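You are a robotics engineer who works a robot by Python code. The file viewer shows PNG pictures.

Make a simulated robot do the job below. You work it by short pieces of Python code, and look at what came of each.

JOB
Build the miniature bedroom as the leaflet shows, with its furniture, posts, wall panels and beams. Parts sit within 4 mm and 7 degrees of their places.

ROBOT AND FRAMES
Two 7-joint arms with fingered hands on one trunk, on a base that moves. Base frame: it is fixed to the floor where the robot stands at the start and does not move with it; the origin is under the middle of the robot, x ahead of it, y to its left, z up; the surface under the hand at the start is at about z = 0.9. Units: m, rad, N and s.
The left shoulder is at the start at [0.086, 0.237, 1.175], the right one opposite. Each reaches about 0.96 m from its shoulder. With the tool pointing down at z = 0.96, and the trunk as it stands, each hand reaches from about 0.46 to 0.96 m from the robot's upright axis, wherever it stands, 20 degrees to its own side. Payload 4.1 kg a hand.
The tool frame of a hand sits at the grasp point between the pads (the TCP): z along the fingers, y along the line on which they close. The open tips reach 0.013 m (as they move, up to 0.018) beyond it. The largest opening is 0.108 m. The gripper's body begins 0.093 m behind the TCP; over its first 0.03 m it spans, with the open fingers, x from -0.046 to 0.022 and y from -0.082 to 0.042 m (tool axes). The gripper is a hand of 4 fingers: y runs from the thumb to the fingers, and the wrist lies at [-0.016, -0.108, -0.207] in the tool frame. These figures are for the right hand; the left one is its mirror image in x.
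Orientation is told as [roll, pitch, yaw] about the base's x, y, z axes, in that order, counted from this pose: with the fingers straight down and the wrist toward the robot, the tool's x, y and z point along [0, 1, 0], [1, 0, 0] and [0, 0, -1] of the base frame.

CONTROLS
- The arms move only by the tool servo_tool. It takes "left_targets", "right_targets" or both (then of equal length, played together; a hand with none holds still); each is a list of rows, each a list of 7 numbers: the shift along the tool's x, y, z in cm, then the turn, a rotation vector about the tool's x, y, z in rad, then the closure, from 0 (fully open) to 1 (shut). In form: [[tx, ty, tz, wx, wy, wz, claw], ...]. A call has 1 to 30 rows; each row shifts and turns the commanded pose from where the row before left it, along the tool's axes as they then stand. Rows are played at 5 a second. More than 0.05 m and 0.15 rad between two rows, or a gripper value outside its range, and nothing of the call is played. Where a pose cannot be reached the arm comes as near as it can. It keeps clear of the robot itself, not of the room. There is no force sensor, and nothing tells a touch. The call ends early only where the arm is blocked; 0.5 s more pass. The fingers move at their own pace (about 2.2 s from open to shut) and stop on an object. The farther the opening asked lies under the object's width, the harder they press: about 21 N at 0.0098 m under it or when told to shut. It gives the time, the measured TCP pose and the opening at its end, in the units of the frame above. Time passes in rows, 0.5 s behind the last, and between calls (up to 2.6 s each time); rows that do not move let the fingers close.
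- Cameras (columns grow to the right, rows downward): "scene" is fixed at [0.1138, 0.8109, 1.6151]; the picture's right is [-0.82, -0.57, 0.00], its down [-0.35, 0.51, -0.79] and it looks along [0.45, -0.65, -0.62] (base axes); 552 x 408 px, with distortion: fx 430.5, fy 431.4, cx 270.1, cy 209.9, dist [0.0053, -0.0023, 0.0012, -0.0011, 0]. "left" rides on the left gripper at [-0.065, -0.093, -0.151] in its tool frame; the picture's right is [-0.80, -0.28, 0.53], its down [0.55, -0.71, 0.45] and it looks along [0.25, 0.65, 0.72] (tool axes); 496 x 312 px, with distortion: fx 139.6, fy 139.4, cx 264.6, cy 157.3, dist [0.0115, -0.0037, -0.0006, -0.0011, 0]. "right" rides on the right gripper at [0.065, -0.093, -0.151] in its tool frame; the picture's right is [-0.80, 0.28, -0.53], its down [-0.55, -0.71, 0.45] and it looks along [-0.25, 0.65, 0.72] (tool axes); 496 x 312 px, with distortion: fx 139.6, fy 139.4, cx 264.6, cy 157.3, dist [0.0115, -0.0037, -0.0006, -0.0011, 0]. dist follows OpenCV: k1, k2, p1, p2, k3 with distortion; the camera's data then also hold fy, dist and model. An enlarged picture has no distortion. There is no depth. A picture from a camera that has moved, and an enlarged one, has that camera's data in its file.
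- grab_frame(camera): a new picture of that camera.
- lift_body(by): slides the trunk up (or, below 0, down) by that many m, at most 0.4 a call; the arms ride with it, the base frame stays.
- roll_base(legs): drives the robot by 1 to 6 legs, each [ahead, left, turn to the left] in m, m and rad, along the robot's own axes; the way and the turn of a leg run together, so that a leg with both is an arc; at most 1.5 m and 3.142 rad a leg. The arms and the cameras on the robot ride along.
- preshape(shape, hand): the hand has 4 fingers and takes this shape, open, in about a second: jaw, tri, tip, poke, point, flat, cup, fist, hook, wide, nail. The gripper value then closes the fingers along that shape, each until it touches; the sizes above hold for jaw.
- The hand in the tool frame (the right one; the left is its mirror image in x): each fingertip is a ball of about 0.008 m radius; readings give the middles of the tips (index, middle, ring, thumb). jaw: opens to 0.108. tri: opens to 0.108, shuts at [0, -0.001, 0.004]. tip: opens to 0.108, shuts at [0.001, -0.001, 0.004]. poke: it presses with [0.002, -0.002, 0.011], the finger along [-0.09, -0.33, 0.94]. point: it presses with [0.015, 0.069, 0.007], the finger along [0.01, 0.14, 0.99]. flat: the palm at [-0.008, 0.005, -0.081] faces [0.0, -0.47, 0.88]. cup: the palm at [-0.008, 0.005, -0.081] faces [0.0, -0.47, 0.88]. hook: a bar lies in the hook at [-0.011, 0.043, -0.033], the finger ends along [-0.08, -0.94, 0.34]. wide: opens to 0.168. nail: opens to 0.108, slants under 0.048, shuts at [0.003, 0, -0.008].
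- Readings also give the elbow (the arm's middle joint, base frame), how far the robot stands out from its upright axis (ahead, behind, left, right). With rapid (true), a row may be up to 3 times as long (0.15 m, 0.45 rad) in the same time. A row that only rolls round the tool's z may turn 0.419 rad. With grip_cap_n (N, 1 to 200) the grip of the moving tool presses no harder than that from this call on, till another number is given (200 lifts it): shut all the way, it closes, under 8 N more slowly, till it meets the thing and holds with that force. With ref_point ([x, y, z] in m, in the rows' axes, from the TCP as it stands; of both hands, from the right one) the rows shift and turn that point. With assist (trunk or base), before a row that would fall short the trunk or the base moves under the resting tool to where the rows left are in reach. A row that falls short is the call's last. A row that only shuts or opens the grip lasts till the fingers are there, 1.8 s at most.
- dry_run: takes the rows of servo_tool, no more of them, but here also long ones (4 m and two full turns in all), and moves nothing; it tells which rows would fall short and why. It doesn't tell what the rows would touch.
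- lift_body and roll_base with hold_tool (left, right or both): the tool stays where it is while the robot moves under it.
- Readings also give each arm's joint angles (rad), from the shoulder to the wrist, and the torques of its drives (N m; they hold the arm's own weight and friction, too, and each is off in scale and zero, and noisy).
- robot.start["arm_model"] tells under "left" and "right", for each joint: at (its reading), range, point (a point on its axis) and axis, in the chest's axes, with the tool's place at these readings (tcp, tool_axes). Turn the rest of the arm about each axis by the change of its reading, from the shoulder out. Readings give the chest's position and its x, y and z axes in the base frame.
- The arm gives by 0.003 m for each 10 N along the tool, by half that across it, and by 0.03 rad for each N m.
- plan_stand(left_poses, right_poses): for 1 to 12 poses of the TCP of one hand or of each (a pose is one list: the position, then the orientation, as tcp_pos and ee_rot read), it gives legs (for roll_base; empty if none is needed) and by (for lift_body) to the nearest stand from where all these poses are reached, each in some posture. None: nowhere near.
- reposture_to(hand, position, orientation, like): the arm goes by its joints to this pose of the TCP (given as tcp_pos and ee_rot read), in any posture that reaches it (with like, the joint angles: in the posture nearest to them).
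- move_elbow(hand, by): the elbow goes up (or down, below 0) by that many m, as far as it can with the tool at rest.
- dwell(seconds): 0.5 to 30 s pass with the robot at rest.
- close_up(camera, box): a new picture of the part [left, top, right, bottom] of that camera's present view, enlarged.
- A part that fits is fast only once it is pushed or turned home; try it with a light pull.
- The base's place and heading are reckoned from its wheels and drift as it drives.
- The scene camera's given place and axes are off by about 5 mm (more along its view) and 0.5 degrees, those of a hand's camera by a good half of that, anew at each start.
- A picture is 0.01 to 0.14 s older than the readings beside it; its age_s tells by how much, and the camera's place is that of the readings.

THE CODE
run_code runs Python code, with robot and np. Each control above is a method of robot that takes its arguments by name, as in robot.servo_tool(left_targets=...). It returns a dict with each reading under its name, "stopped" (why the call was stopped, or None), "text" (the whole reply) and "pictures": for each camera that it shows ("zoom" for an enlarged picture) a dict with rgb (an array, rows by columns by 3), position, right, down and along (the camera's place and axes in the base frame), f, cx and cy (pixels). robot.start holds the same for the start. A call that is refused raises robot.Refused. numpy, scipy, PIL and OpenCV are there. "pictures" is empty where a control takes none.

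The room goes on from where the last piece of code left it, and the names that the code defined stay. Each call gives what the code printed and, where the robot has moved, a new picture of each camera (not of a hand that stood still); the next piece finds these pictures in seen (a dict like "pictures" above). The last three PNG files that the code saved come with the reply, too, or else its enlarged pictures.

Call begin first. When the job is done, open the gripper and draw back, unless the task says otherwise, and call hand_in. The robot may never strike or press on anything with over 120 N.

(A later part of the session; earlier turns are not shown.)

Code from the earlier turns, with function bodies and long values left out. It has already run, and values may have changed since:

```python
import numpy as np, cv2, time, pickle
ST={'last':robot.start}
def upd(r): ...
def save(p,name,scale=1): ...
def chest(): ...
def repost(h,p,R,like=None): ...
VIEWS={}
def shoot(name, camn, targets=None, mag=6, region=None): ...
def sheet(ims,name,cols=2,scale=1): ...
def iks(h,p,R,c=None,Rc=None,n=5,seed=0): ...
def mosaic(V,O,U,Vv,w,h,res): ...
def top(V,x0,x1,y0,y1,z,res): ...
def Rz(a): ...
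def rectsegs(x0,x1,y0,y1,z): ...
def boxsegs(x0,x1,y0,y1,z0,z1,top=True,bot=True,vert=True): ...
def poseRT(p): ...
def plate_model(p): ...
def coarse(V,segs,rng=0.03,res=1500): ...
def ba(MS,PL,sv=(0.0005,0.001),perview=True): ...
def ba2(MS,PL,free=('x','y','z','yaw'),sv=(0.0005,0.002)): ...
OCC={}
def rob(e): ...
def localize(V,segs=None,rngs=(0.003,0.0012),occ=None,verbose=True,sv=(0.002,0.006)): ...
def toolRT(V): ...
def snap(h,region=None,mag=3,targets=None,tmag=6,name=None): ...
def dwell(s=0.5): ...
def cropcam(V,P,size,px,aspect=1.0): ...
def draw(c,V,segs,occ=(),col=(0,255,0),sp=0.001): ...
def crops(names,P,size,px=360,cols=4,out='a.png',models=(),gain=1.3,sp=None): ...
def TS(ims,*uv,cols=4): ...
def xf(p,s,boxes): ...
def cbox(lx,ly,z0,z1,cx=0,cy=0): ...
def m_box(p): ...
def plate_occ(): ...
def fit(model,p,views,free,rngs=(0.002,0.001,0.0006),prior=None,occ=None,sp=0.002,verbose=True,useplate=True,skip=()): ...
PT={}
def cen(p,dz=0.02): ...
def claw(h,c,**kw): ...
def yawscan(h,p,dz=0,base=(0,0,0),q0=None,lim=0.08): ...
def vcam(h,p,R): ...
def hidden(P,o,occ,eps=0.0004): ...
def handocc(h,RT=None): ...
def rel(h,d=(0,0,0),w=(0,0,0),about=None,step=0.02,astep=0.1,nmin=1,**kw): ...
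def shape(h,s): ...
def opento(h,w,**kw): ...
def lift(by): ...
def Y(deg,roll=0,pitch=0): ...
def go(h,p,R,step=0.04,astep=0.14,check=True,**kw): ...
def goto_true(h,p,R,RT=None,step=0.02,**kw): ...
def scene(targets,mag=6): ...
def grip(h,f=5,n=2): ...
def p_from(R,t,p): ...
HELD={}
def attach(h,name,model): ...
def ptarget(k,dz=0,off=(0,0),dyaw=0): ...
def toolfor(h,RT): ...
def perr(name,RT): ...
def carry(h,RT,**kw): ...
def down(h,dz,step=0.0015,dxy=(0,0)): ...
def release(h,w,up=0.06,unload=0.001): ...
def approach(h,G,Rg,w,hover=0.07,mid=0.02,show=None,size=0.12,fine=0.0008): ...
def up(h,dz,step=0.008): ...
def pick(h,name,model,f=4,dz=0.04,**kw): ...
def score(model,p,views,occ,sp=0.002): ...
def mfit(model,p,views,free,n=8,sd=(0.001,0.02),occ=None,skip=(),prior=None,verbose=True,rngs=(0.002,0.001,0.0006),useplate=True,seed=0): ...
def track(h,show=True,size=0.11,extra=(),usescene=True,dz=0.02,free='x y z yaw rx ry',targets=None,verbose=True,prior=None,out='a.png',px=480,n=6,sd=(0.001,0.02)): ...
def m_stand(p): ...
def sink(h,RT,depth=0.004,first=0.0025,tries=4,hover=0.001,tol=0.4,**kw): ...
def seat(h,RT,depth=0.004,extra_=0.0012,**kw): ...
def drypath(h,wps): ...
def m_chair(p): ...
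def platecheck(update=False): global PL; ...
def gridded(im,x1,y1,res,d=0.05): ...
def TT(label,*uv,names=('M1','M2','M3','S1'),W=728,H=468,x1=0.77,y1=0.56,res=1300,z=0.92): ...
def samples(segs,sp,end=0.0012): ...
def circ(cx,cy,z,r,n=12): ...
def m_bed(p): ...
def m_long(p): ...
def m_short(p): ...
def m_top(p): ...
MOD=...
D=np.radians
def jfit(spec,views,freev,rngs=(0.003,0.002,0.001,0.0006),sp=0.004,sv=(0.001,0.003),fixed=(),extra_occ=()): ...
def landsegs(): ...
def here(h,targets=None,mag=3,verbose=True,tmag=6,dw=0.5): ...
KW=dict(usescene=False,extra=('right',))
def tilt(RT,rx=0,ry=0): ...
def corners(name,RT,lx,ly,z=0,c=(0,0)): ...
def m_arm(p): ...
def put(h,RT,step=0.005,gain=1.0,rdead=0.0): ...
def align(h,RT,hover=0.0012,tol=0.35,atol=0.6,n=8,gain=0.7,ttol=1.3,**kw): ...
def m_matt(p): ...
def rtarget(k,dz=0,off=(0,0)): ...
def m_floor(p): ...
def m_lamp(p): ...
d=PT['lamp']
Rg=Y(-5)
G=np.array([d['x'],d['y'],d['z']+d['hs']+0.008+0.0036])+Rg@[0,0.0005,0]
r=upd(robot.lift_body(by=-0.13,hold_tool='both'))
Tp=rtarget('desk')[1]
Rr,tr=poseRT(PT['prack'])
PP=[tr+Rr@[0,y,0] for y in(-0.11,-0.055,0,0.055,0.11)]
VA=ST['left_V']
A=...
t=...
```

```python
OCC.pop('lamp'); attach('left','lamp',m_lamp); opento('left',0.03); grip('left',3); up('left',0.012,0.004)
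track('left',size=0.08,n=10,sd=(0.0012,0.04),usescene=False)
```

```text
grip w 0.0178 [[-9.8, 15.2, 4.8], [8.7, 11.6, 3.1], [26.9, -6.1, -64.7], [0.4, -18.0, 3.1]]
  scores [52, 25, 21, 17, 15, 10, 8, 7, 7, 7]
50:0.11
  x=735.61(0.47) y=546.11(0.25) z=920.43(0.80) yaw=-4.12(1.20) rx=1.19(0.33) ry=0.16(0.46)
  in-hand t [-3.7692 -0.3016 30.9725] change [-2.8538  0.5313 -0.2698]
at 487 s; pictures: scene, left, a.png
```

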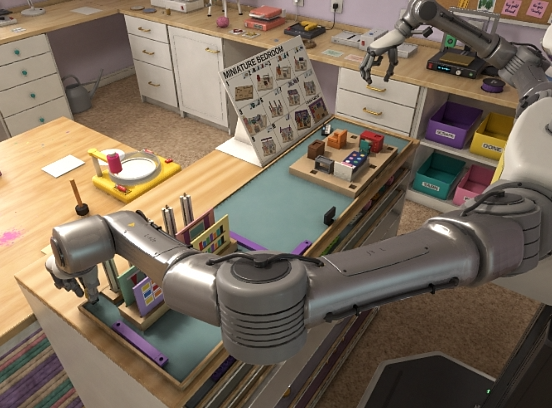

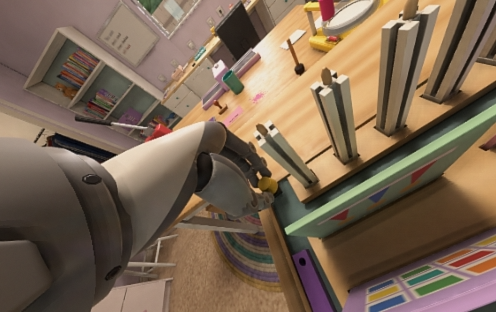

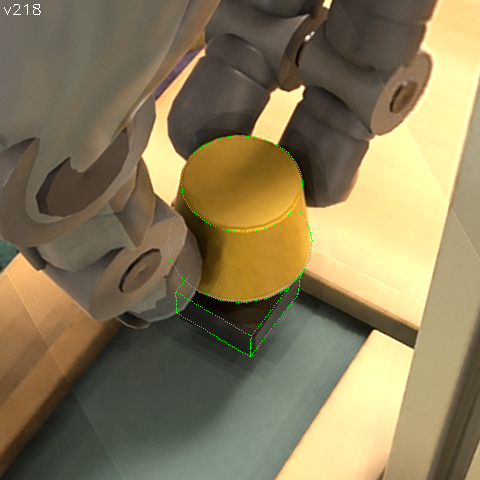

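```python
dwell(4); track('left',size=0.08,n=6,sd=(0.0008,0.03),usescene=False); print(ST['last']['left_fingertips'])
```

```text
scores [54, 54, 54, 54, 54, 52]
53:0.12
  x=735.57(0.48) y=545.83(0.24) z=920.40(0.81) yaw=-1.56(0.91) rx=0.83(0.31) ry=0.13(0.48)
  in-hand t [-3.9786 -0.3065 30.9458] change [-0.2094 -0.005  -0.0267]
[[-0.0098, 0.0152, 0.0048], [0.0087, 0.0116, 0.0031], [0.0269, -0.0061, -0.0647], [0.0004, -0.018, 0.0031]]
at 491 s; pictures: scene, a.png
```

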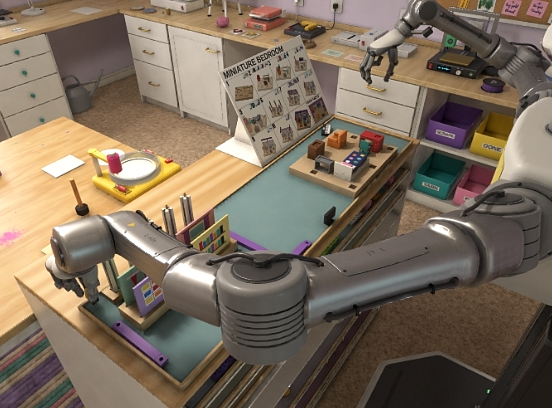

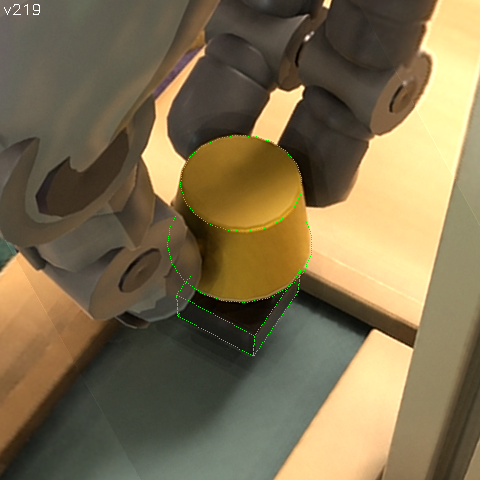

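```python
down('left',PT['lamp']['z']-0.9078+0.0003,step=0.003); opento('left',0.036)
track('left',show=False,n=8,sd=(0.0012,0.03),usescene=False,prior={'z':(0.9078,0.0001),'rx':(0,0.001),'ry':(0,0.001)})
d=PT['lamp']; G=np.array([d['x'],d['y'],0.9078+d['hs']+0.008+0.0036])-Rg@[0.0012,-0.0005,0]
for i in range(4):
    R,t=ST['left_RT']
    if np.abs(t-G).max()<0.0006: break
    goto_true('left',t+(G-t)*0.85,Rg); R,t=here('left',verbose=False); print((t-G)*1000)
attach('left','lamp',m_lamp); opento('left',0.029); grip('left',3); up('left',0.012,0.004)
track('left',size=0.08,n=12,sd=(0.0012,0.04),usescene=False)
```

```text
scores [72, 72, 72, 72, 72, 71, 71, 71]
70:0.10
  x=734.70(0.10) y=544.70(0.07) z=907.79(0.10) yaw=-0.19(0.89) rx=-0.01(0.06) ry=-0.00(0.06)
  in-hand t [-4.2897 -0.7897 31.0745] change [-0.3111 -0.4831  0.1287]
[-0.0706  1.181  -0.3395]
[ 0.0029 -0.0109  0.1405]
grip w 0.0166 [[-10.3, 14.4, 4.0], [9.0, 14.1, 4.4], [27.1, -7.3, -65.3], [0.2, -18.7, 2.5]]
  scores [48, 48, 48, 46, 46, 46, 46, 46, 46, 46, 31, 17]
45:0.09
  x=735.22(0.60) y=545.13(0.33) z=919.57(1.02) yaw=1.29(0.91) rx=0.06(0.33) ry=1.03(0.67)
  in-hand t [ 1.11    0.0732 31.6351] change [-0.1062  0.7456  0.2252]
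at 502 s; pictures: scene, left, a.png
```

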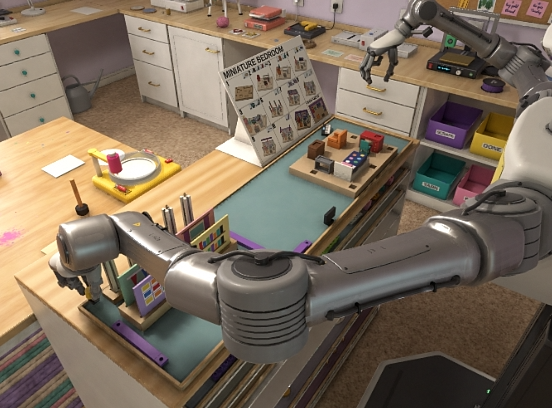

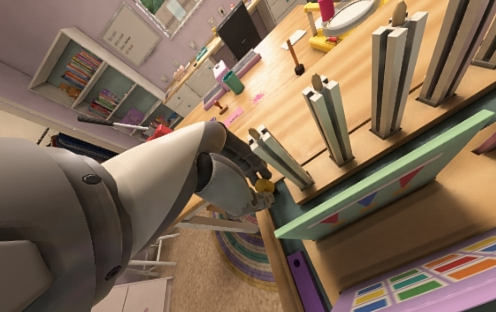

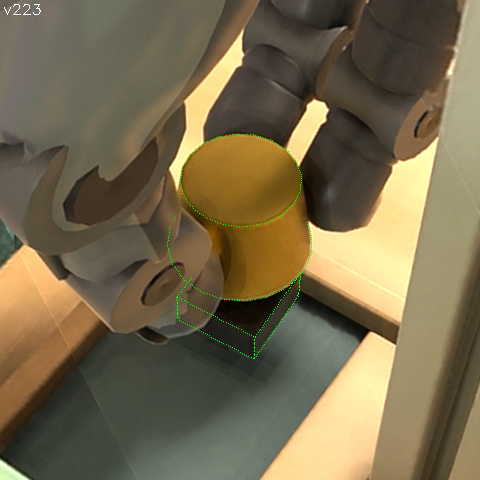

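```python
up('left',0.15,0.015)
go('left',[0.60,0.30,1.11],Y(-25),step=0.03); go('left',[0.55,0.0,1.11],Y(-65),step=0.03)
PT['lamp']['yaw']+=0
T_=rtarget('desk'); T_=(T_[0]@Rz(-np.pi/2),T_[1])
go('right',[0.52,-0.56,1.05],Y(25))
def ontop(T,dz,off=(0,0)): return T[0],T[1]+[off[0],off[1],dz]
carry('left',ontop(T_,0.05),step=0.03)
track('left',size=0.10,n=8,sd=(0.001,0.03),extra=('right',),px=420); perr('lamp',T_)
```

```text
left at [0.5991 0.3026 1.1101] err mm [-0.9  2.6  0.1] rot err [-0.0005  0.0013  0.0033] w 0.0166 t 506.6
   q [1.548, 1.58, -1.347, 2.19, 1.503, -0.942, 0.627]
left at [ 0.549  -0.0031  1.1096] err mm [-1.  -3.1 -0.4] rot err [ 0.0022 -0.0023 -0.0045] w 0.0166 t 510.1
   q [1.695, 0.993, -1.297, 2.159, 1.58, -0.915, 0.482]
right at [ 0.5192 -0.5588  1.0507] err mm [-0.8  1.2  0.7] rot err [ 0.0004 -0.0009  0.0037] w 0.0415 t 511.8
   q [-0.035, 1.51, 0.339, 1.897, 1.693, -1.236, -0.131]
left at [ 0.4825 -0.323   1.0587] err mm [-3.0868  0.7551  1.8627] rot err [-0.0018 -0.0001 -0.0004] w 0.0166 t 514.8
   q [1.77, 0.168, -1.243, 1.515, 1.717, -0.911, -0.012]
  scores [148, 148, 148, 148, 148, 146, 146, 53]
44:0.10 59:0.16 33:0.14
  x=483.49(0.07) y=-322.04(0.14) z=1027.14(0.09) yaw=-91.38(0.64) rx=0.42(0.31) ry=0.17(0.21)
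  in-hand t [ 0.8095 -0.5576 31.0296] change [-0.3004 -0.6308 -0.6055]
  ERR mm [-2.44 -3.43 51.92] deg [-0.19  0.41  0.54]
at 515 s; pictures: scene, right, left, a.png
```

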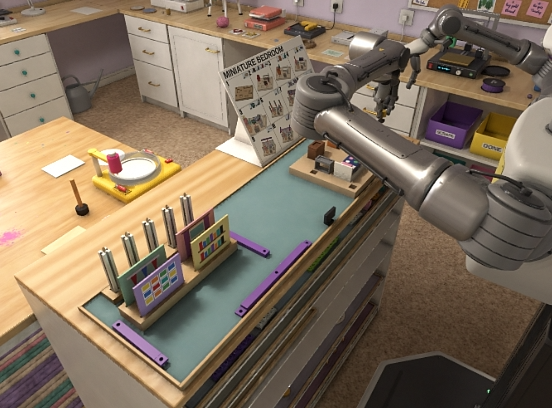

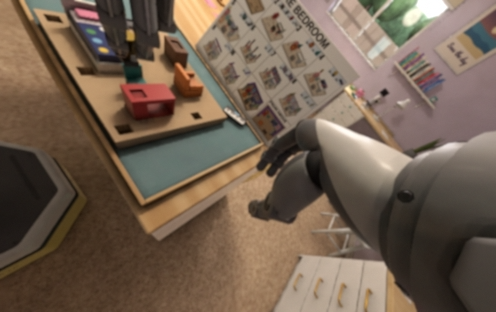

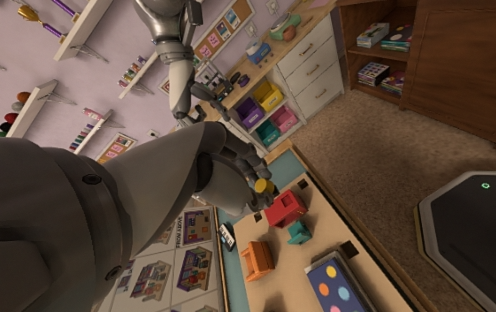

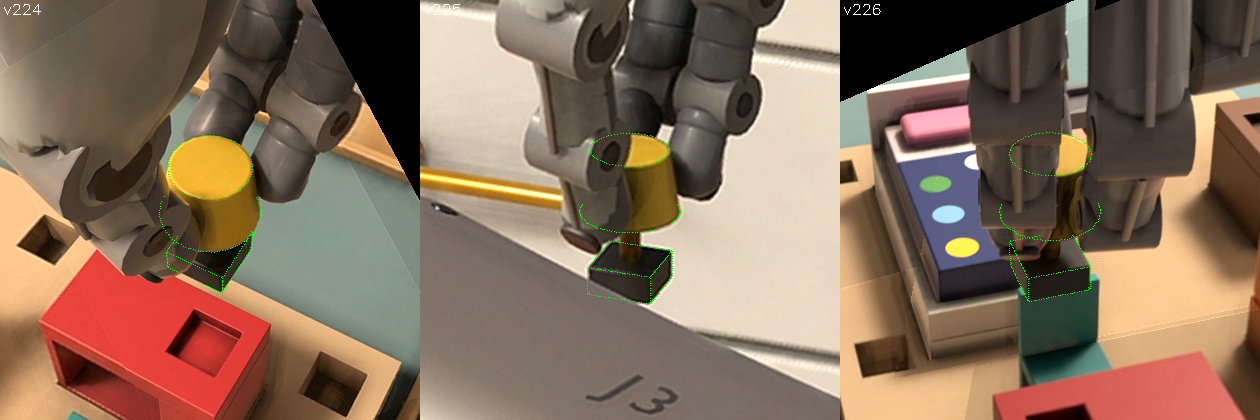

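```python
def refit(k,views,free,held=None,tg=None,**kw):
    for V in views:
        if V['cam']!='scene' or True: shoot(V['name'],V['cam'],targets=tg or [cen(PT[k],PT[k]['h']-0.01)])
    oc=[handocc('left'),handocc('right')]+(HELD[held]['model'](PT[HELD[held]['name']])[1] if held else [])
    PT[k]=fit(MOD[k],PT[k],views,free.split(),(0.001,0.0006,0.0005),skip=(k,),occ=oc,sp=0.0015,**kw); OCC[k]=MOD[k](PT[k])[1][0]
vs=[ST['views'][0],ST['views'][2]]
refit('desk',vs,'x y z yaw qx qy qlx qly','left')
T_=rtarget('desk'); T_=(T_[0]@Rz(-np.pi/2),T_[1])
put('left',ontop(T_,0.015),step=0.01); track('left',show=False,verbose=False,**KW); perr('lamp',T_)
put('left',ontop(T_,0.003),step=0.005); track('left',show=False,verbose=False,**KW); perr('lamp',T_)
ok=sink('left',T_,tol=0.4,atol=1.5,ttol=2,tries=2,**KW); track('left',size=0.08,**KW); perr('lamp',T_)
```

```text
224:0.07 252:0.11
  x=503.80(0.04) y=-323.17(0.03) z=927.54(0.05) yaw=-2.06(0.08) qx=-16.94(0.07) qy=-1.94(0.08) qlx=17.48(0.12) qly=17.53(0.14)
  ERR mm [-0.9   0.77 16.07] deg [-0.02 -0.    0.  ]
  ERR mm [-0.81  0.78  2.59] deg [-0.07 -0.17 -0.41]
  ERR mm [0.19 0.3  1.5 ] deg [-0.01 -0.24 -0.57]
aligned 1
  ERR mm [0.19 0.3  1.5 ] deg [-0.01 -0.24 -0.57]
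  ERR mm [-0.43 -0.4  -2.13] deg [-0.01 -0.05 -0.48]
entered
  scores [40, 40, 40, 39, 39, 13]
26:0.08 6:0.07
  x=486.42(0.23) y=-323.35(0.42) z=974.02(0.34) yaw=-91.94(1.38) rx=0.12(0.85) ry=-0.29(0.42)
  in-hand t [ 0.6767 -1.1789 30.0949] change [-0.1509 -0.6439 -0.7865]
  ERR mm [-1.13 -0.42 -1.32] deg [0.29 0.13 0.12]
at 522 s; pictures: scene, left, a.png
```

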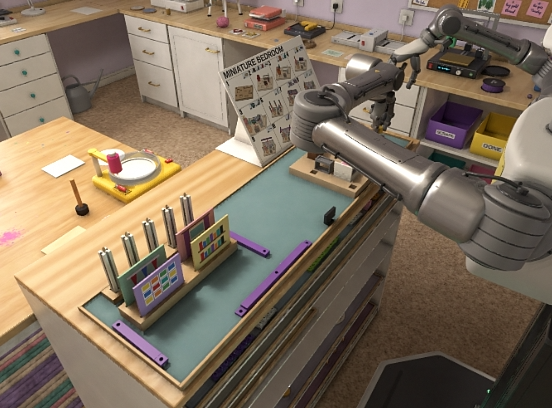

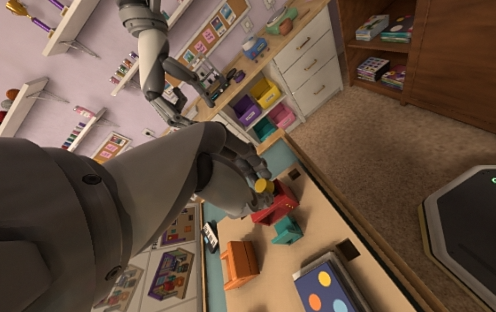

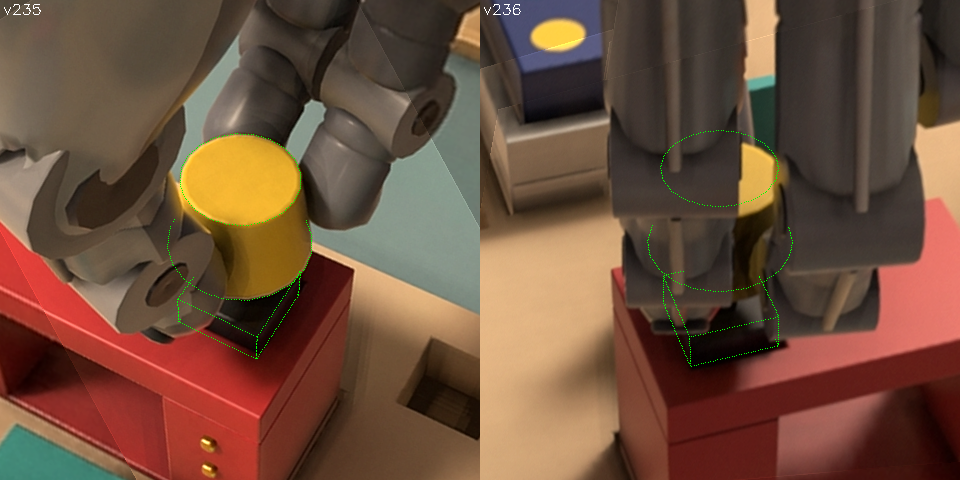

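```python
down('left',0.0023); opento('left',0.036)
R,t=ST['left_RT']; goto_true('left',t+[0,0,0.02],R,step=0.007); goto_true('left',t+[0.02,0.04,0.07],R,step=0.02); HELD.pop('left')
PT['lamp']=p_from(*ontop(T_,-0.004),PT['lamp'])
here('left',[cen(PT['lamp'],0.015)],verbose=False); here('right',[cen(PT['lamp'],0.015)],verbose=False); vs=[ST['left_V'],ST['right_V']]
PT['lamp']=mfit(m_lamp,PT['lamp'],vs,'x y z yaw rx ry'.split(),n=5,occ=ST['left_V']['occ']); perr('lamp',T_); OCC['lamp']=m_lamp(PT['lamp'])[1][0]
crops(vs,cen(PT['lamp'],0.012),0.08,420,2,models=[m_lamp(PT['lamp'])],gain=1.1);
```

```text
scores [126, 121, 119, 119, 119]
48:0.07 51:0.11
  x=485.97(0.14) y=-324.84(0.21) z=970.81(0.09) yaw=-92.80(1.30) rx=-0.78(0.42) ry=0.47(0.29)
  ERR mm [ 0.38 -0.82 -4.53] deg [-0.44 -0.8  -0.73]
at 528 s; pictures: scene, left, a.png
```

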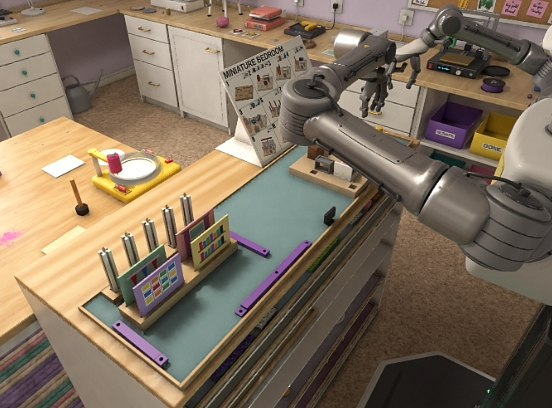

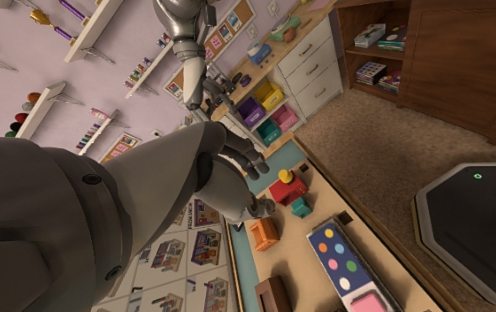

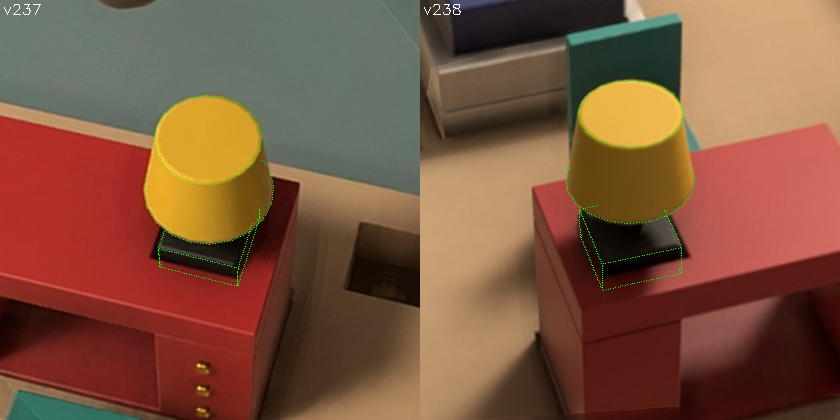

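```python
def m_keyb(p):
    b=cbox(p['lx'],p['ly'],p['hf'],p['h']); f=cbox(p['fx'],p['fy'],0,p['hf'])
    s=boxsegs(*b)+boxsegs(*f,top=False)
    if 'ky0' in p: s+=[[[-p['kx'],p['ky0'],p['h']],[p['kx'],p['ky0'],p['h']]]]+[[[x,p['ky0'],p['h']],[x,p['ky1'],p['h']]] for x in(-p['kx'],p['kx'])]+rectsegs(-p['sx'],p['sx'],p['sy0'],p['sy1'],p['h'])
    return xf(p,s,[b,f])
MOD['keyb']=m_keyb
q=dict(x=.6853,y=-.376,z=0.9078,yaw=D(-65.8),lx=.068,ly=.028,hf=.0045,h=.013,fx=.04,fy=.016)
Rb,tb=poseRT(q); im=mosaic(VIEWS['L5'],tb+Rb@[-0.04,0.02,0.0131],Rb[:,0],-Rb[:,1],0.08,0.04,8000)
im2=gridded(top(VIEWS['R4'],0.63,0.75,-0.47,-0.31,0.914,4000),0.75,-0.31,4000,0.02)
A=crops(['M1','S1',VIEWS['v193']],[0.455,0.04,0.925],0.08,420,3,out='b.png',gain=1.4)
sheet([im,im2],'a.png',2)
```

```text
at 528 s; pictures: b.png, a.png
```

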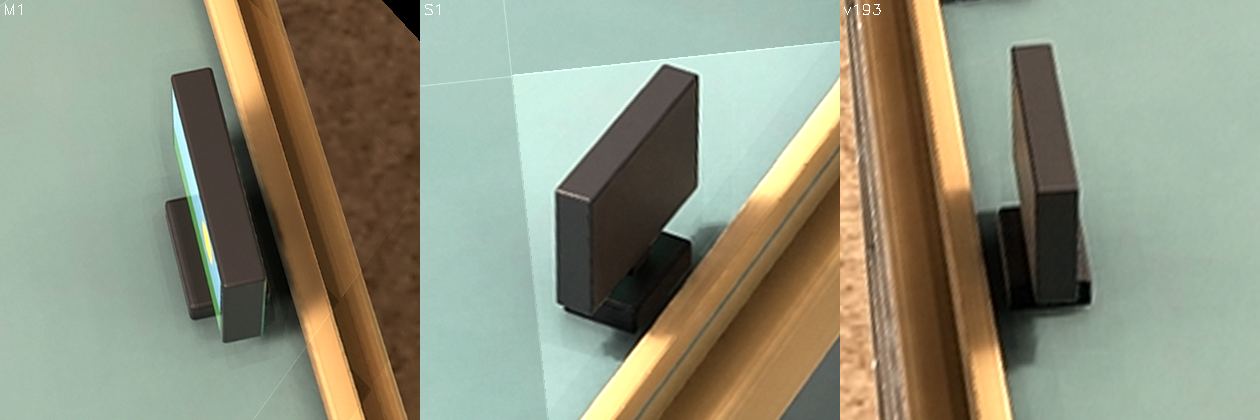

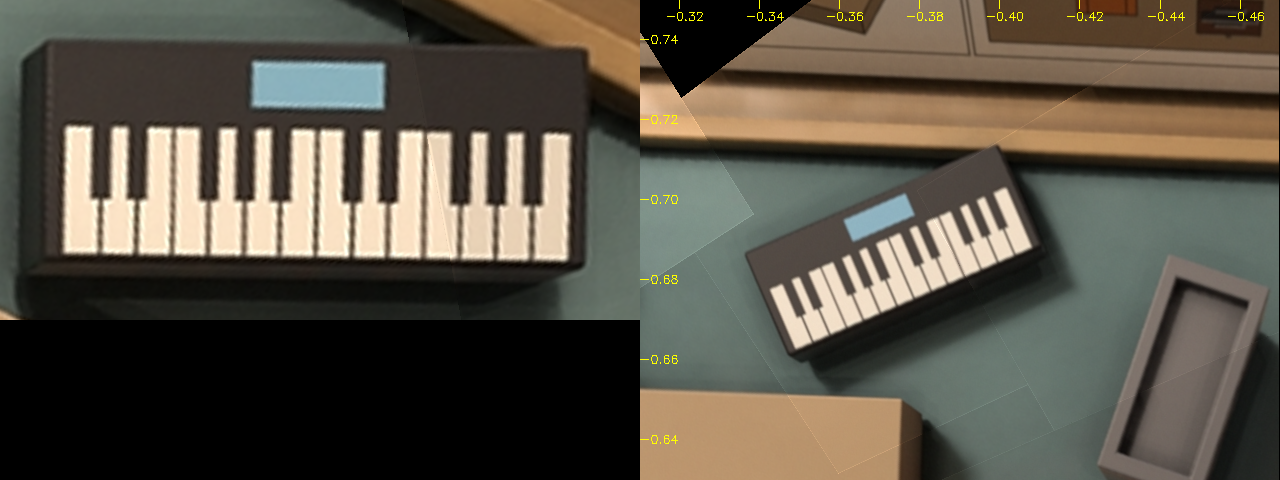

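```python
go('left',[0.55,0.0,1.12],Y(-65)); here('left',[[0.455,0.04,0.925]],verbose=False); VT=ST['left_V']
go('left',[0.60,0.30,1.12],Y(-25)); 
def park_left():
    o=iks('left',[0.48,0.68,1.17],Y(25),n=6); best=min([a for a in o if a[0]>0.25 and a[1][4]>0],key=lambda a:a[2][2])
    repost('left',[0.48,0.68,1.17],Y(25),best[1]); go('left',[0.33,0.78,1.10],Y(45))
park_left()
q.update(kx=.0315,ky0=-.0122,ky1=.004,sx=.0083,sy0=.0062,sy1=.0122)
PT['keyb']=fit(m_keyb,q,['L3','L4','L5','R2','R3','R4','R6','S1'],'x y yaw lx ly h hf kx ky0 sx sy0 sy1'.split(),(0.0015,0.001,0.0006),skip=('arm','chair')); OCC['keyb']=m_keyb(PT['keyb'])[1][0]
TS(A,(263,279),(593,198),(1052,44),cols=3); TS(A,(221,287),(556,191),(1011,46),cols=3); TS(A,(213,68),(698,74),(1080,189),cols=3); TS(A,(225,343),(557,303),cols=3);TS(A,(165,202),(1091,285),cols=3)
def m_tv(p):
    b=cbox(p['lx'],p['ly'],p['z0'],p['h']); f=cbox(p['fx'],p['fy'],0,p['hf'])
    return xf(p,boxsegs(*b)+boxsegs(*f),[b,f,cbox(0.004,0.006,0,p['z0'])])
MOD['tv']=m_tv
```

```text
left at [ 0.549  -0.0003  1.1199] err mm [-1.  -0.3 -0.1] rot err [0.0014 0.0018 0.0005] w 0.0361 t 529.9
   q [1.703, 1.004, -1.281, 2.155, 1.609, -0.929, 0.473]
left at [0.5986 0.3022 1.1195] err mm [-1.4  2.2 -0.5] rot err [ 0.0024 -0.0066 -0.0007] w 0.0361 t 532.6
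   q [1.552, 1.583, -1.319, 2.185, 1.518, -0.963, 0.614]
repost None [0.4807 0.6792 1.1707] [-0.23, 1.613, 0.672, 1.803, 1.354, -1.464, 0.59] [0.0723, 0.6227, 1.2171] 537.0
left at [0.33   0.7829 1.1003] err mm [0.  2.9 0.3] rot err [-0.005  -0.0035 -0.0024] w 0.0361 t 538.4
   q [-0.461, 1.255, 1.016, 1.871, 1.063, -1.644, 0.571]
193:0.06 176:0.06 201:0.15 165:0.25 161:0.18 150:0.17 124:0.12 194:0.17
  x=685.46(0.03) y=-374.98(0.03) yaw=-66.58(0.05) lx=67.42(0.08) ly=27.72(0.04) h=13.77(0.05) hf=4.23(0.18) kx=31.41(0.04) ky0=-12.93(0.03) sx=8.21(0.11) sy0=5.63(0.05) sy1=11.36(0.06)
[0.4549 0.0636 0.946 ] [2.56, 2.78, 4.91]
[0.457  0.0648 0.9462] [3.24, 1.88, 4.96]
[0.4517 0.0207 0.9458] [3.08, 2.31, 5.15]
[0.4593 0.0645 0.919 ] [0.19, 0.19]
[0.4613 0.0306 0.9129] [0.01, 0.01]
at 538 s; pictures: scene, left, 2696_zoom.png, 2697_zoom.png, 2699_zoom.png
```

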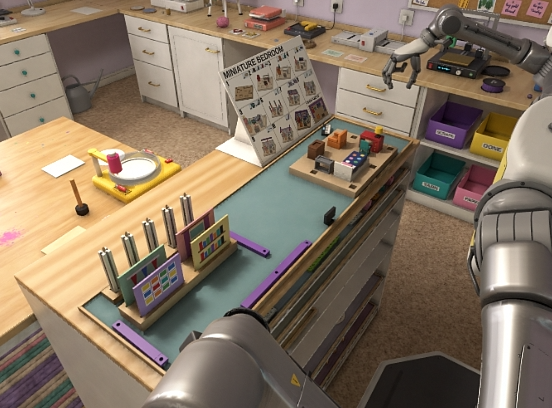

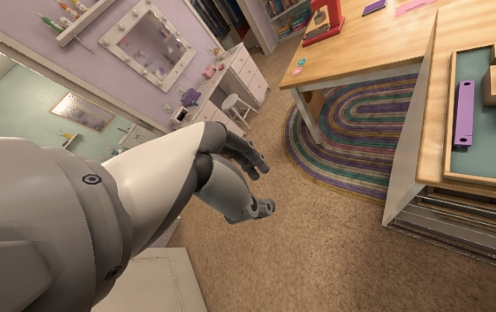

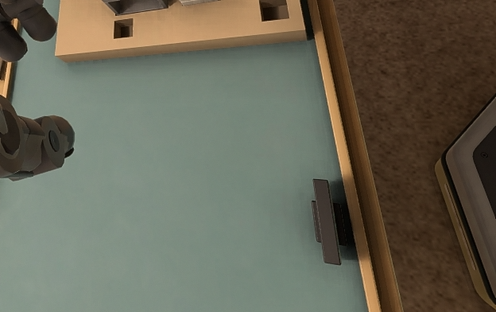

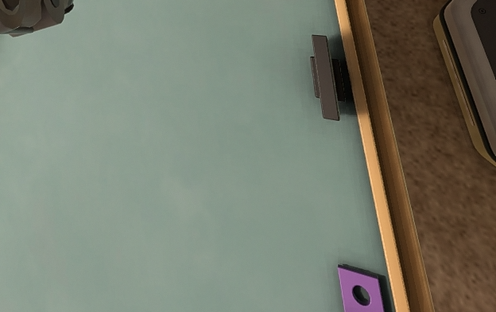

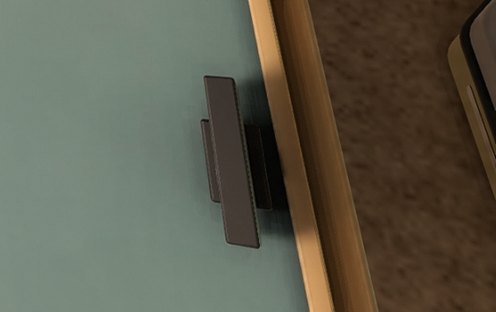

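```python
PT['tv']=mfit(m_tv,dict(x=.4535,y=.0422,z=.9076,yaw=D(-4),lx=.008,ly=.044,z0=.0115,h=.0385,fx=.016,fy=.024,hf=.0055),['M1','S1',VT,'v193'],'x y yaw lx ly z0 h hf fx fy'.split(),n=8,prior={'fx':(.0158,.0002),'fy':(.0238,.0002)}); OCC['tv']=m_tv(PT['tv'])[1][0]
d=PT['tv']; crops(['M1','S1',VT,'v193'],cen(d),0.07,340,4,models=[m_tv(d)],gain=1.4)
Rg=Y(np.degrees(d['yaw'])); G=np.array([d['x'],d['y'],d['z']+d['h']-0.009+0.0036])+Rg@[0,0.001,0]
Tp=rtarget('dresser')[1]
print(drypath('right',[([0.56,-0.3,1.10],Y(20)),(G+[0,0,0.1],Rg),(G,Rg),(G+[0,0,0.12],Rg),(Tp+[0,0,0.1],Y(-2)),(Tp+[0,0,0.025],Y(-2))]))
for dz in(0,0.1,0.2):
    c,Rc=chest(); print(dz,[[(o[0],o[1].round(2)) for o in iks('right',p_,R_,c+[0,0,dz],Rc,n=2)][:1] for p_,R_ in((G,Rg),(G+[0,0,0.1],Rg))])
```

```text
scores [486, 464, 462, 462, 458, 352, 279, 110]
192:0.14 178:0.18 155:0.14 219:0.12
  x=454.32(0.02) y=42.57(0.06) yaw=-4.12(0.07) lx=7.98(0.04) ly=43.06(0.17) z0=11.31(0.21) h=38.07(0.11) hf=0.34(0.18) fx=16.31(0.07) fy=23.89(0.14)
right hand would fall short: row 8, 9 (row 8: joint 4, 6 at its end (1 is at the shoulder); short by 0.049 m and 0.052 rad; another posture of the arm reaches the last pose; with assist the robot looks for a place from which the rows are in reach)
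0 [[(0.47, array([ 1.93,  0.44, -1.72,  2.05, -1.99,  1.35, -0.96]))], [(0.47, array([ 2.08,  0.58, -1.62,  2.04, -1.78,  1.36, -1.13]))]]
0.1 [[(0.54, array([ 1.76,  0.32, -1.83,  1.98, -2.19,  1.35, -0.86]))], [(0.47, array([ 1.93,  0.44, -1.72,  2.05, -1.99,  1.35, -0.96]))]]
0.2 [[(0.5, array([ 1.59,  0.21, -1.95,  1.83, -2.36,  1.32, -0.8 ]))], [(0.54, array([ 1.76,  0.32, -1.83,  1.98, -2.19,  1.35, -0.86]))]]
at 538 s; pictures: scene, a.png
```

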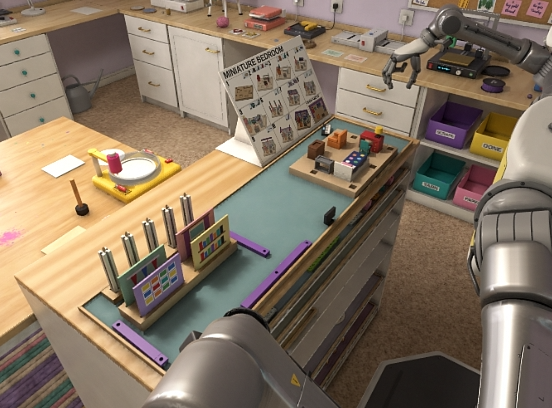

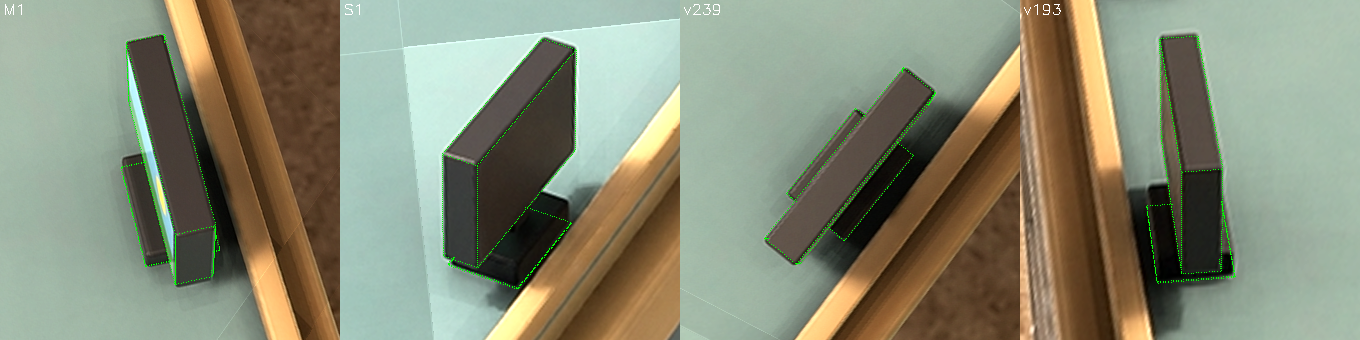

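```python
PT['tv']=fit(m_tv,dict(PT['tv'],hf=0.006,fx=.016,fy=.024,ly=.0437),['M1','S1',VT,'v193'],'x y yaw z0 h hf ly'.split(),(0.001,0.0006),skip=('tv',)); OCC['tv']=m_tv(PT['tv'])[1][0]
shape('right','tip')
d=PT['keyb']; Rg=Y(107); G=np.array([d['x'],d['y'],0.9078+0.0103+0.0036])+Rg@[0.001,0,0]
print(drypath('right',[([0.62,-0.45,1.06],Y(70)),(G+[0,0,0.08],Rg),(G,Rg),(G+[0,0,0.04],Rg),([0.60,-0.432,0.95],Y(118))]))
opento('right',0.077)
go('right',[0.62,-0.45,1.06],Y(70))
approach('right',G+[0,0,0.008],Rg,0.077,hover=0.07,mid=0.015,fine=0.001,show=[m_keyb(d)],size=0.14); print(ST['last']['right_fingertips'])
```

```text
139:0.08 128:0.20 114:0.20 149:0.17
  x=454.35(0.02) y=42.67(0.07) yaw=-4.16(0.09) z0=11.26(0.23) h=38.08(0.13) hf=5.98(0.25) ly=43.31(0.20)
every row is in reach
right at [ 0.619  -0.4481  1.0601] err mm [-1.   1.9  0.1] rot err [-0.0011  0.0057 -0.0007] w 0.0792 t 543.3
   q [0.798, 1.218, -0.23, 1.531, 1.847, -1.648, -0.756]
right at [ 0.685  -0.3756  0.998 ] err mm [ 0.4984 -0.3272 -1.7   ] rot err [ 0.0057 -0.0014 -0.0015] w 0.0792 t 544.7
   q [1.119, 0.932, -0.581, 1.073, 1.866, -1.864, -1.428]
mid err [-0.088  -1.0798 15.763 ]
err [ 0.5708  0.1338 -0.3542] [-0.0074 -0.1013  0.2286]
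[[0.0001, 0.0459, 0.0044], [-0.0094, -0.0036, -0.0508], [-0.0273, -0.0085, -0.0597], [-0.0057, -0.0461, 0.0021]]
at 549 s; pictures: scene, right, a.png
```

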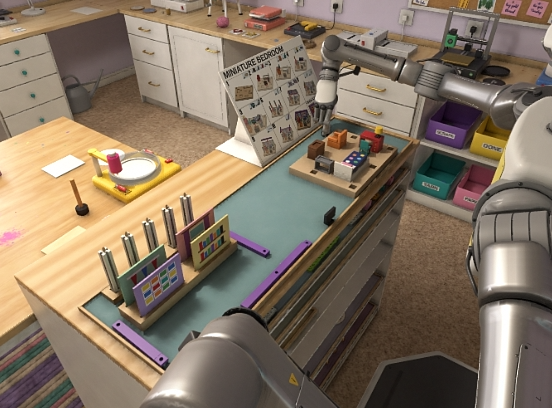

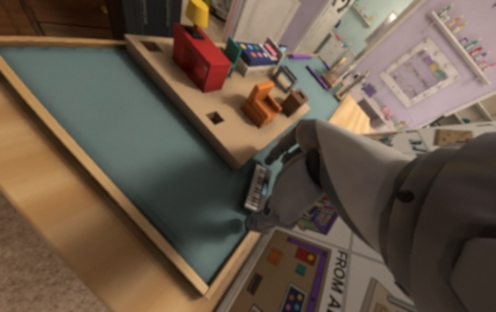

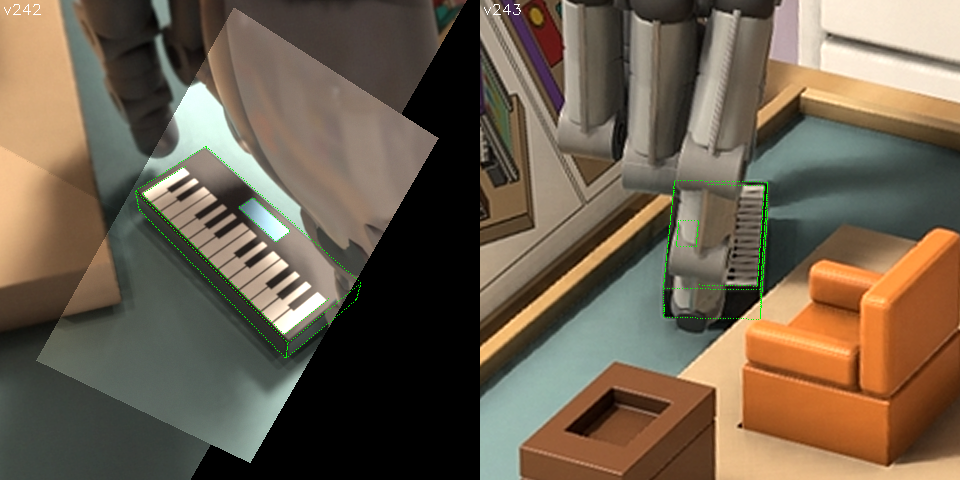

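```python
G=G+Rg@[0.002,0,0]; goto_true('right',G+[0,0,0.003],Rg,step=0.004); R,t=here('right',verbose=False); print((t-G)*1000)
goto_true('right',G,Rg,step=0.004); R,t=here('right',verbose=False); print((t-G)*1000)
OCC.pop('keyb'); attach('right','keyb',m_keyb); HELD['right']['targets']=[[-0.015,0,0.008],[0.02,0,0.008]]
grip('right',4); up('right',0.008,0.004); up('right',0.03); track('right',dz=0.008,n=10,sd=(0.0015,0.04))
```

```text
[-0.3146 -0.0823  2.878 ]
[-0.5906 -0.5185  0.1814]
grip w 0.068 [[0.1, 39.5, 5.2], [-9.1, -2.6, -58.9], [-27.1, -7.2, -67.0], [-3.8, -41.7, 3.6]]
  scores [324, 319, 319, 318, 318, 311, 228, 90, 88, 62]
186:0.14 157:0.15
  x=686.24(0.07) y=-374.19(0.13) z=944.71(0.15) yaw=-66.65(0.11) rx=0.19(0.25) ry=-0.21(0.32)
  in-hand t [-3.7057 -0.1883 14.736 ] change [ 0.0255 -0.5554  0.6596]
at 557 s; pictures: scene, right, a.png
```

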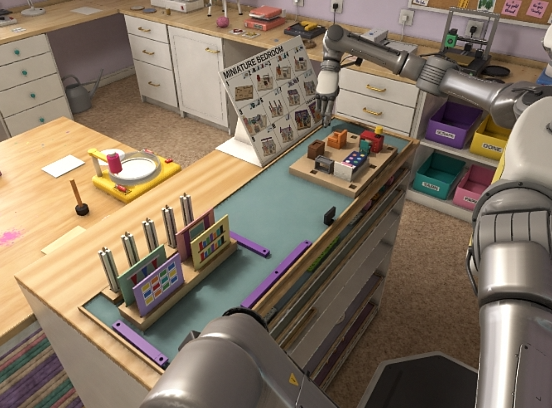

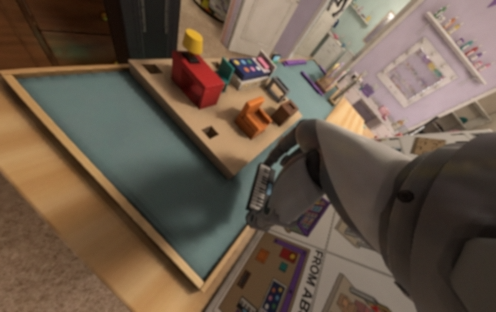

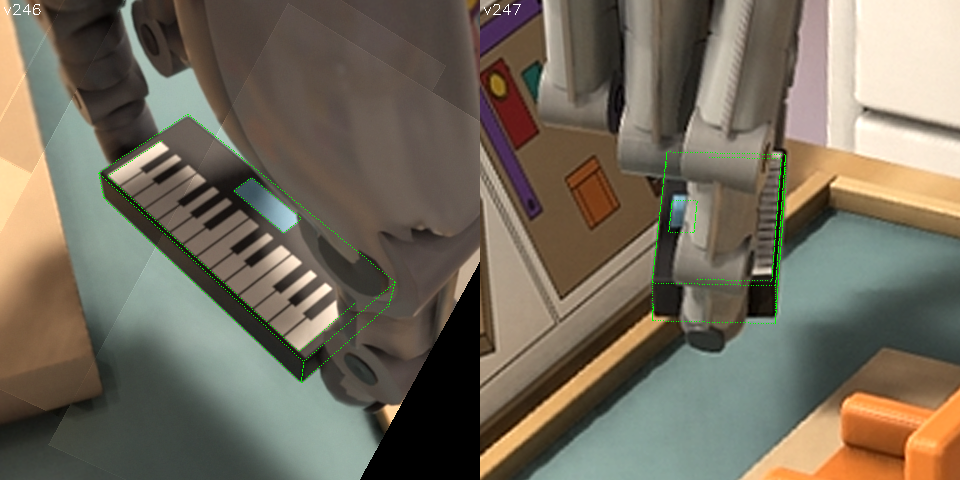

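```python
for yw,x in((-25,0.58),(-25,0.55),(-35,0.58),(-10,0.55)):
    Tk=(Rz(D(yw)),np.array([x,-0.43,0.9078])); p,R=toolfor('right',Tk)
    print(yw,x,drypath('right',[([0.66,-0.42,0.97],Y(112)),(p+[0,0,0.04],R),(p,R)]))
save(gridded(top(VIEWS['v185'],0.43,0.73,-0.52,-0.36,0.914,2500),0.73,-0.36,2500,0.02),'a.png')
```

```text
-25 0.58 every row is in reach
-25 0.55 every row is in reach
-35 0.58 every row is in reach
-10 0.55 every row is in reach
at 557 s; pictures: scene, a.png
```

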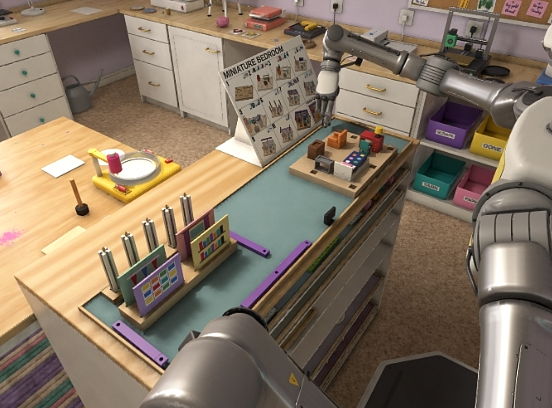

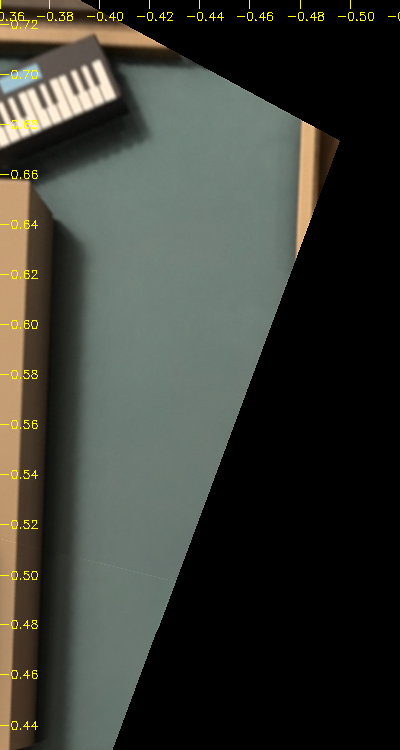

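```python
Tk=(Rz(D(-25)),np.array([0.58,-0.433,0.9078]))
go('right',[0.66,-0.425,0.97],Y(112),step=0.02); carry('right',ontop(Tk,0.035),step=0.02,astep=0.1)
track('right',show=False,verbose=False,dz=0.008,usescene=False); perr('keyb',Tk)
put('right',ontop(Tk,0.008),step=0.008); track('right',show=False,verbose=False,dz=0.008,usescene=False); perr('keyb',Tk)
put('right',ontop(Tk,0.0003),step=0.003); opento('right',0.078)
track('right',show=False,dz=0.008,usescene=False,prior={'z':(0.9078,0.0001),'rx':(0,0.001),'ry':(0,0.001)}); perr('keyb',Tk)
up('right',0.02); up('right',0.07,0.02); HELD.pop('right'); OCC['keyb']=m_keyb(PT['keyb'])[1][0]
d=PT['keyb']; Rg=Y(np.degrees(d['yaw'])+90); G=np.array([d['x'],d['y'],0.9078+0.0098+0.0036])+Rg@[0,0.001,0]
go('right',G+[0,0,0.10],Rg); shape('right','tri'); opento('right',0.039)
approach('right',G,Rg,0.039,hover=0.07,mid=0.025,fine=0.001,show=[m_keyb(d)],size=0.12)
```

```text
right at [ 0.6616 -0.4273  0.9709] err mm [ 1.6 -2.3  0.9] rot err [-0.0026  0.0011  0.0062] w 0.0682 t 557.7
   q [1.136, 1.023, -0.737, 1.025, 1.969, -1.876, -1.623]
right at [ 0.5749 -0.4335  0.9566] err mm [-3.0322  2.4674 -0.9593] rot err [-0.0021  0.0016 -0.0012] w 0.0682 t 559.6
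   q [1.204, 1.204, -1.134, 1.372, 2.142, -1.897, -2.087]
  ERR mm [-3.67  3.35 33.74] deg [ 0.38  0.14 -1.16]
  ERR mm [ 1.16 -0.95  9.43] deg [-1.68 -0.38  0.47]
  scores [185, 185, 185, 185, 185, 184]
210:0.10
  x=579.58(0.07) y=-433.06(0.08) z=907.78(0.09) yaw=-24.59(0.14) rx=-0.01(0.06) ry=-0.01(0.06)
  in-hand t [-3.3133 -0.2267 14.3806] change [ 0.3732 -0.0691 -0.4678]
  ERR mm [-0.35 -0.23 -0.02] deg [-0.01 -0.01  0.41]
right at [ 0.5807 -0.431   1.0229] err mm [0.7003 1.1461 1.7   ] rot err [-0.0044 -0.0024 -0.0096] w 0.0816 t 570.4
   q [1.351, 1.628, -1.333, 1.763, 2.276, -1.016, -0.876]
right at [ 0.5814 -0.432   0.9915] err mm [1.4003 0.1461 0.3   ] rot err [0.0031 0.0019 0.0014] w 0.0407 t 574.8
   q [1.293, 1.604, -1.339, 1.751, 2.274, -0.976, -0.92]
mid err [-0.5603 -0.6693 24.0835]
err [0.044  0.7817 0.5796] [0.0445 0.0917 0.0764]
at 579 s; pictures: scene, right, a.png
```

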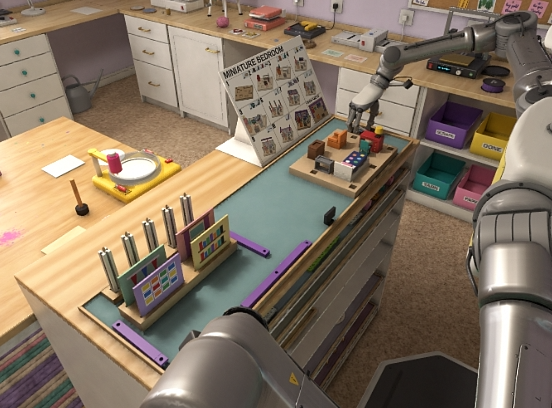

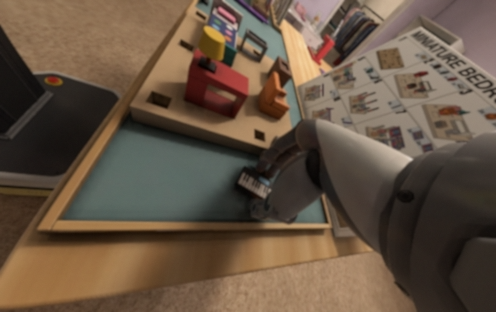

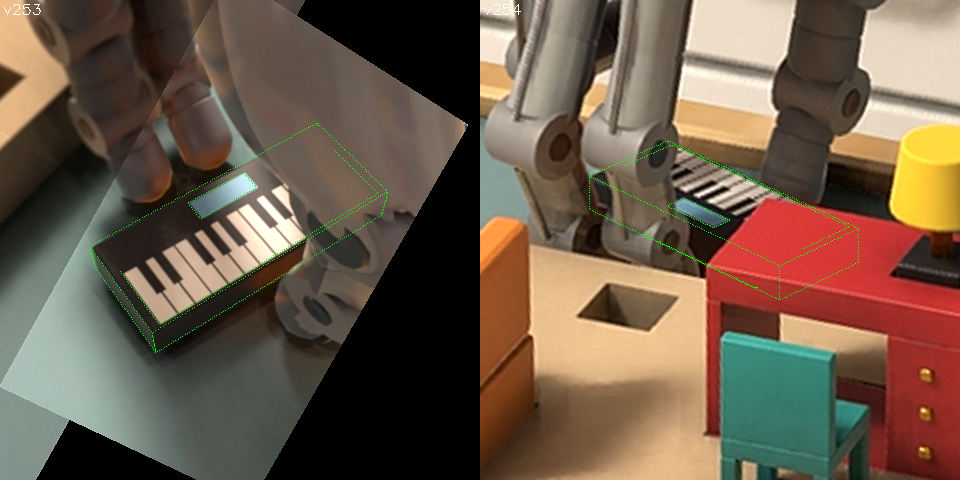

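```python
OCC.pop('keyb'); attach('right','keyb',m_keyb); HELD['right']['targets']=[[-0.015,0,0.008],[0.02,0,0.008]]
grip('right',4); up('right',0.008,0.004); up('right',0.02); track('right',dz=0.008,n=10,sd=(0.0015,0.04),usescene=False,show=False,prior={'z':(0.9358,0.001)})
up('right',0.09,0.02)
T_=rtarget('stand'); carry('right',ontop(T_,0.06),step=0.025)
track('right',dz=0.008,n=10,sd=(0.0015,0.03),show=False); perr('keyb',T_)
refit('stand',ST['views'],'x y z yaw','right'); T_=rtarget('stand')
crops(ST['views'],ontop(T_,0.025)[1],0.14,480,2,models=[m_keyb(PT['keyb']),m_stand(PT['stand'])]);
```

```text
grip w 0.0241 [[9.7, 18.7, 4.0], [-9.6, 17.3, 3.8], [-27.4, -5.9, -66.9], [-1.3, -22.5, 2.9]]
  scores [110, 110, 110, 110, 110, 110, 104, 85, 49, 47]
119:0.09
  x=579.16(0.32) y=-434.31(0.34) z=935.97(0.59) yaw=-24.95(0.28) rx=-2.75(0.52) ry=1.09(0.46)
  in-hand t [-0.3395 -2.9117 13.5716] change [-0.0317 -1.1817 -0.4233]
right at [ 0.5653 -0.1326  1.0396] err mm [-0.4458 -1.3579 -0.2828] rot err [ 0.0004 -0.0034 -0.0037] w 0.0225 t 588.1
   q [1.545, 1.222, -1.342, 2.021, 2.131, -0.873, -0.564]
  scores [196, 194, 181, 181, 179, 176, 172, 151, 129, 110]
118:0.07 85:0.27
  x=567.82(0.08) y=-133.27(0.14) z=1026.89(0.15) yaw=-2.54(0.23) rx=-0.78(0.36) ry=-1.30(0.31)
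  in-hand t [-0.422  -2.6487 13.7896] change [-0.0825  0.263   0.218 ]
  ERR mm [ 1.85  0.26 60.72] deg [-0.72 -1.34 -0.31]
275:0.16 314:0.09
  x=565.88(0.04) y=-133.32(0.03) z=926.89(0.04) yaw=-2.14(0.13)
at 589 s; pictures: scene, right, a.png
```

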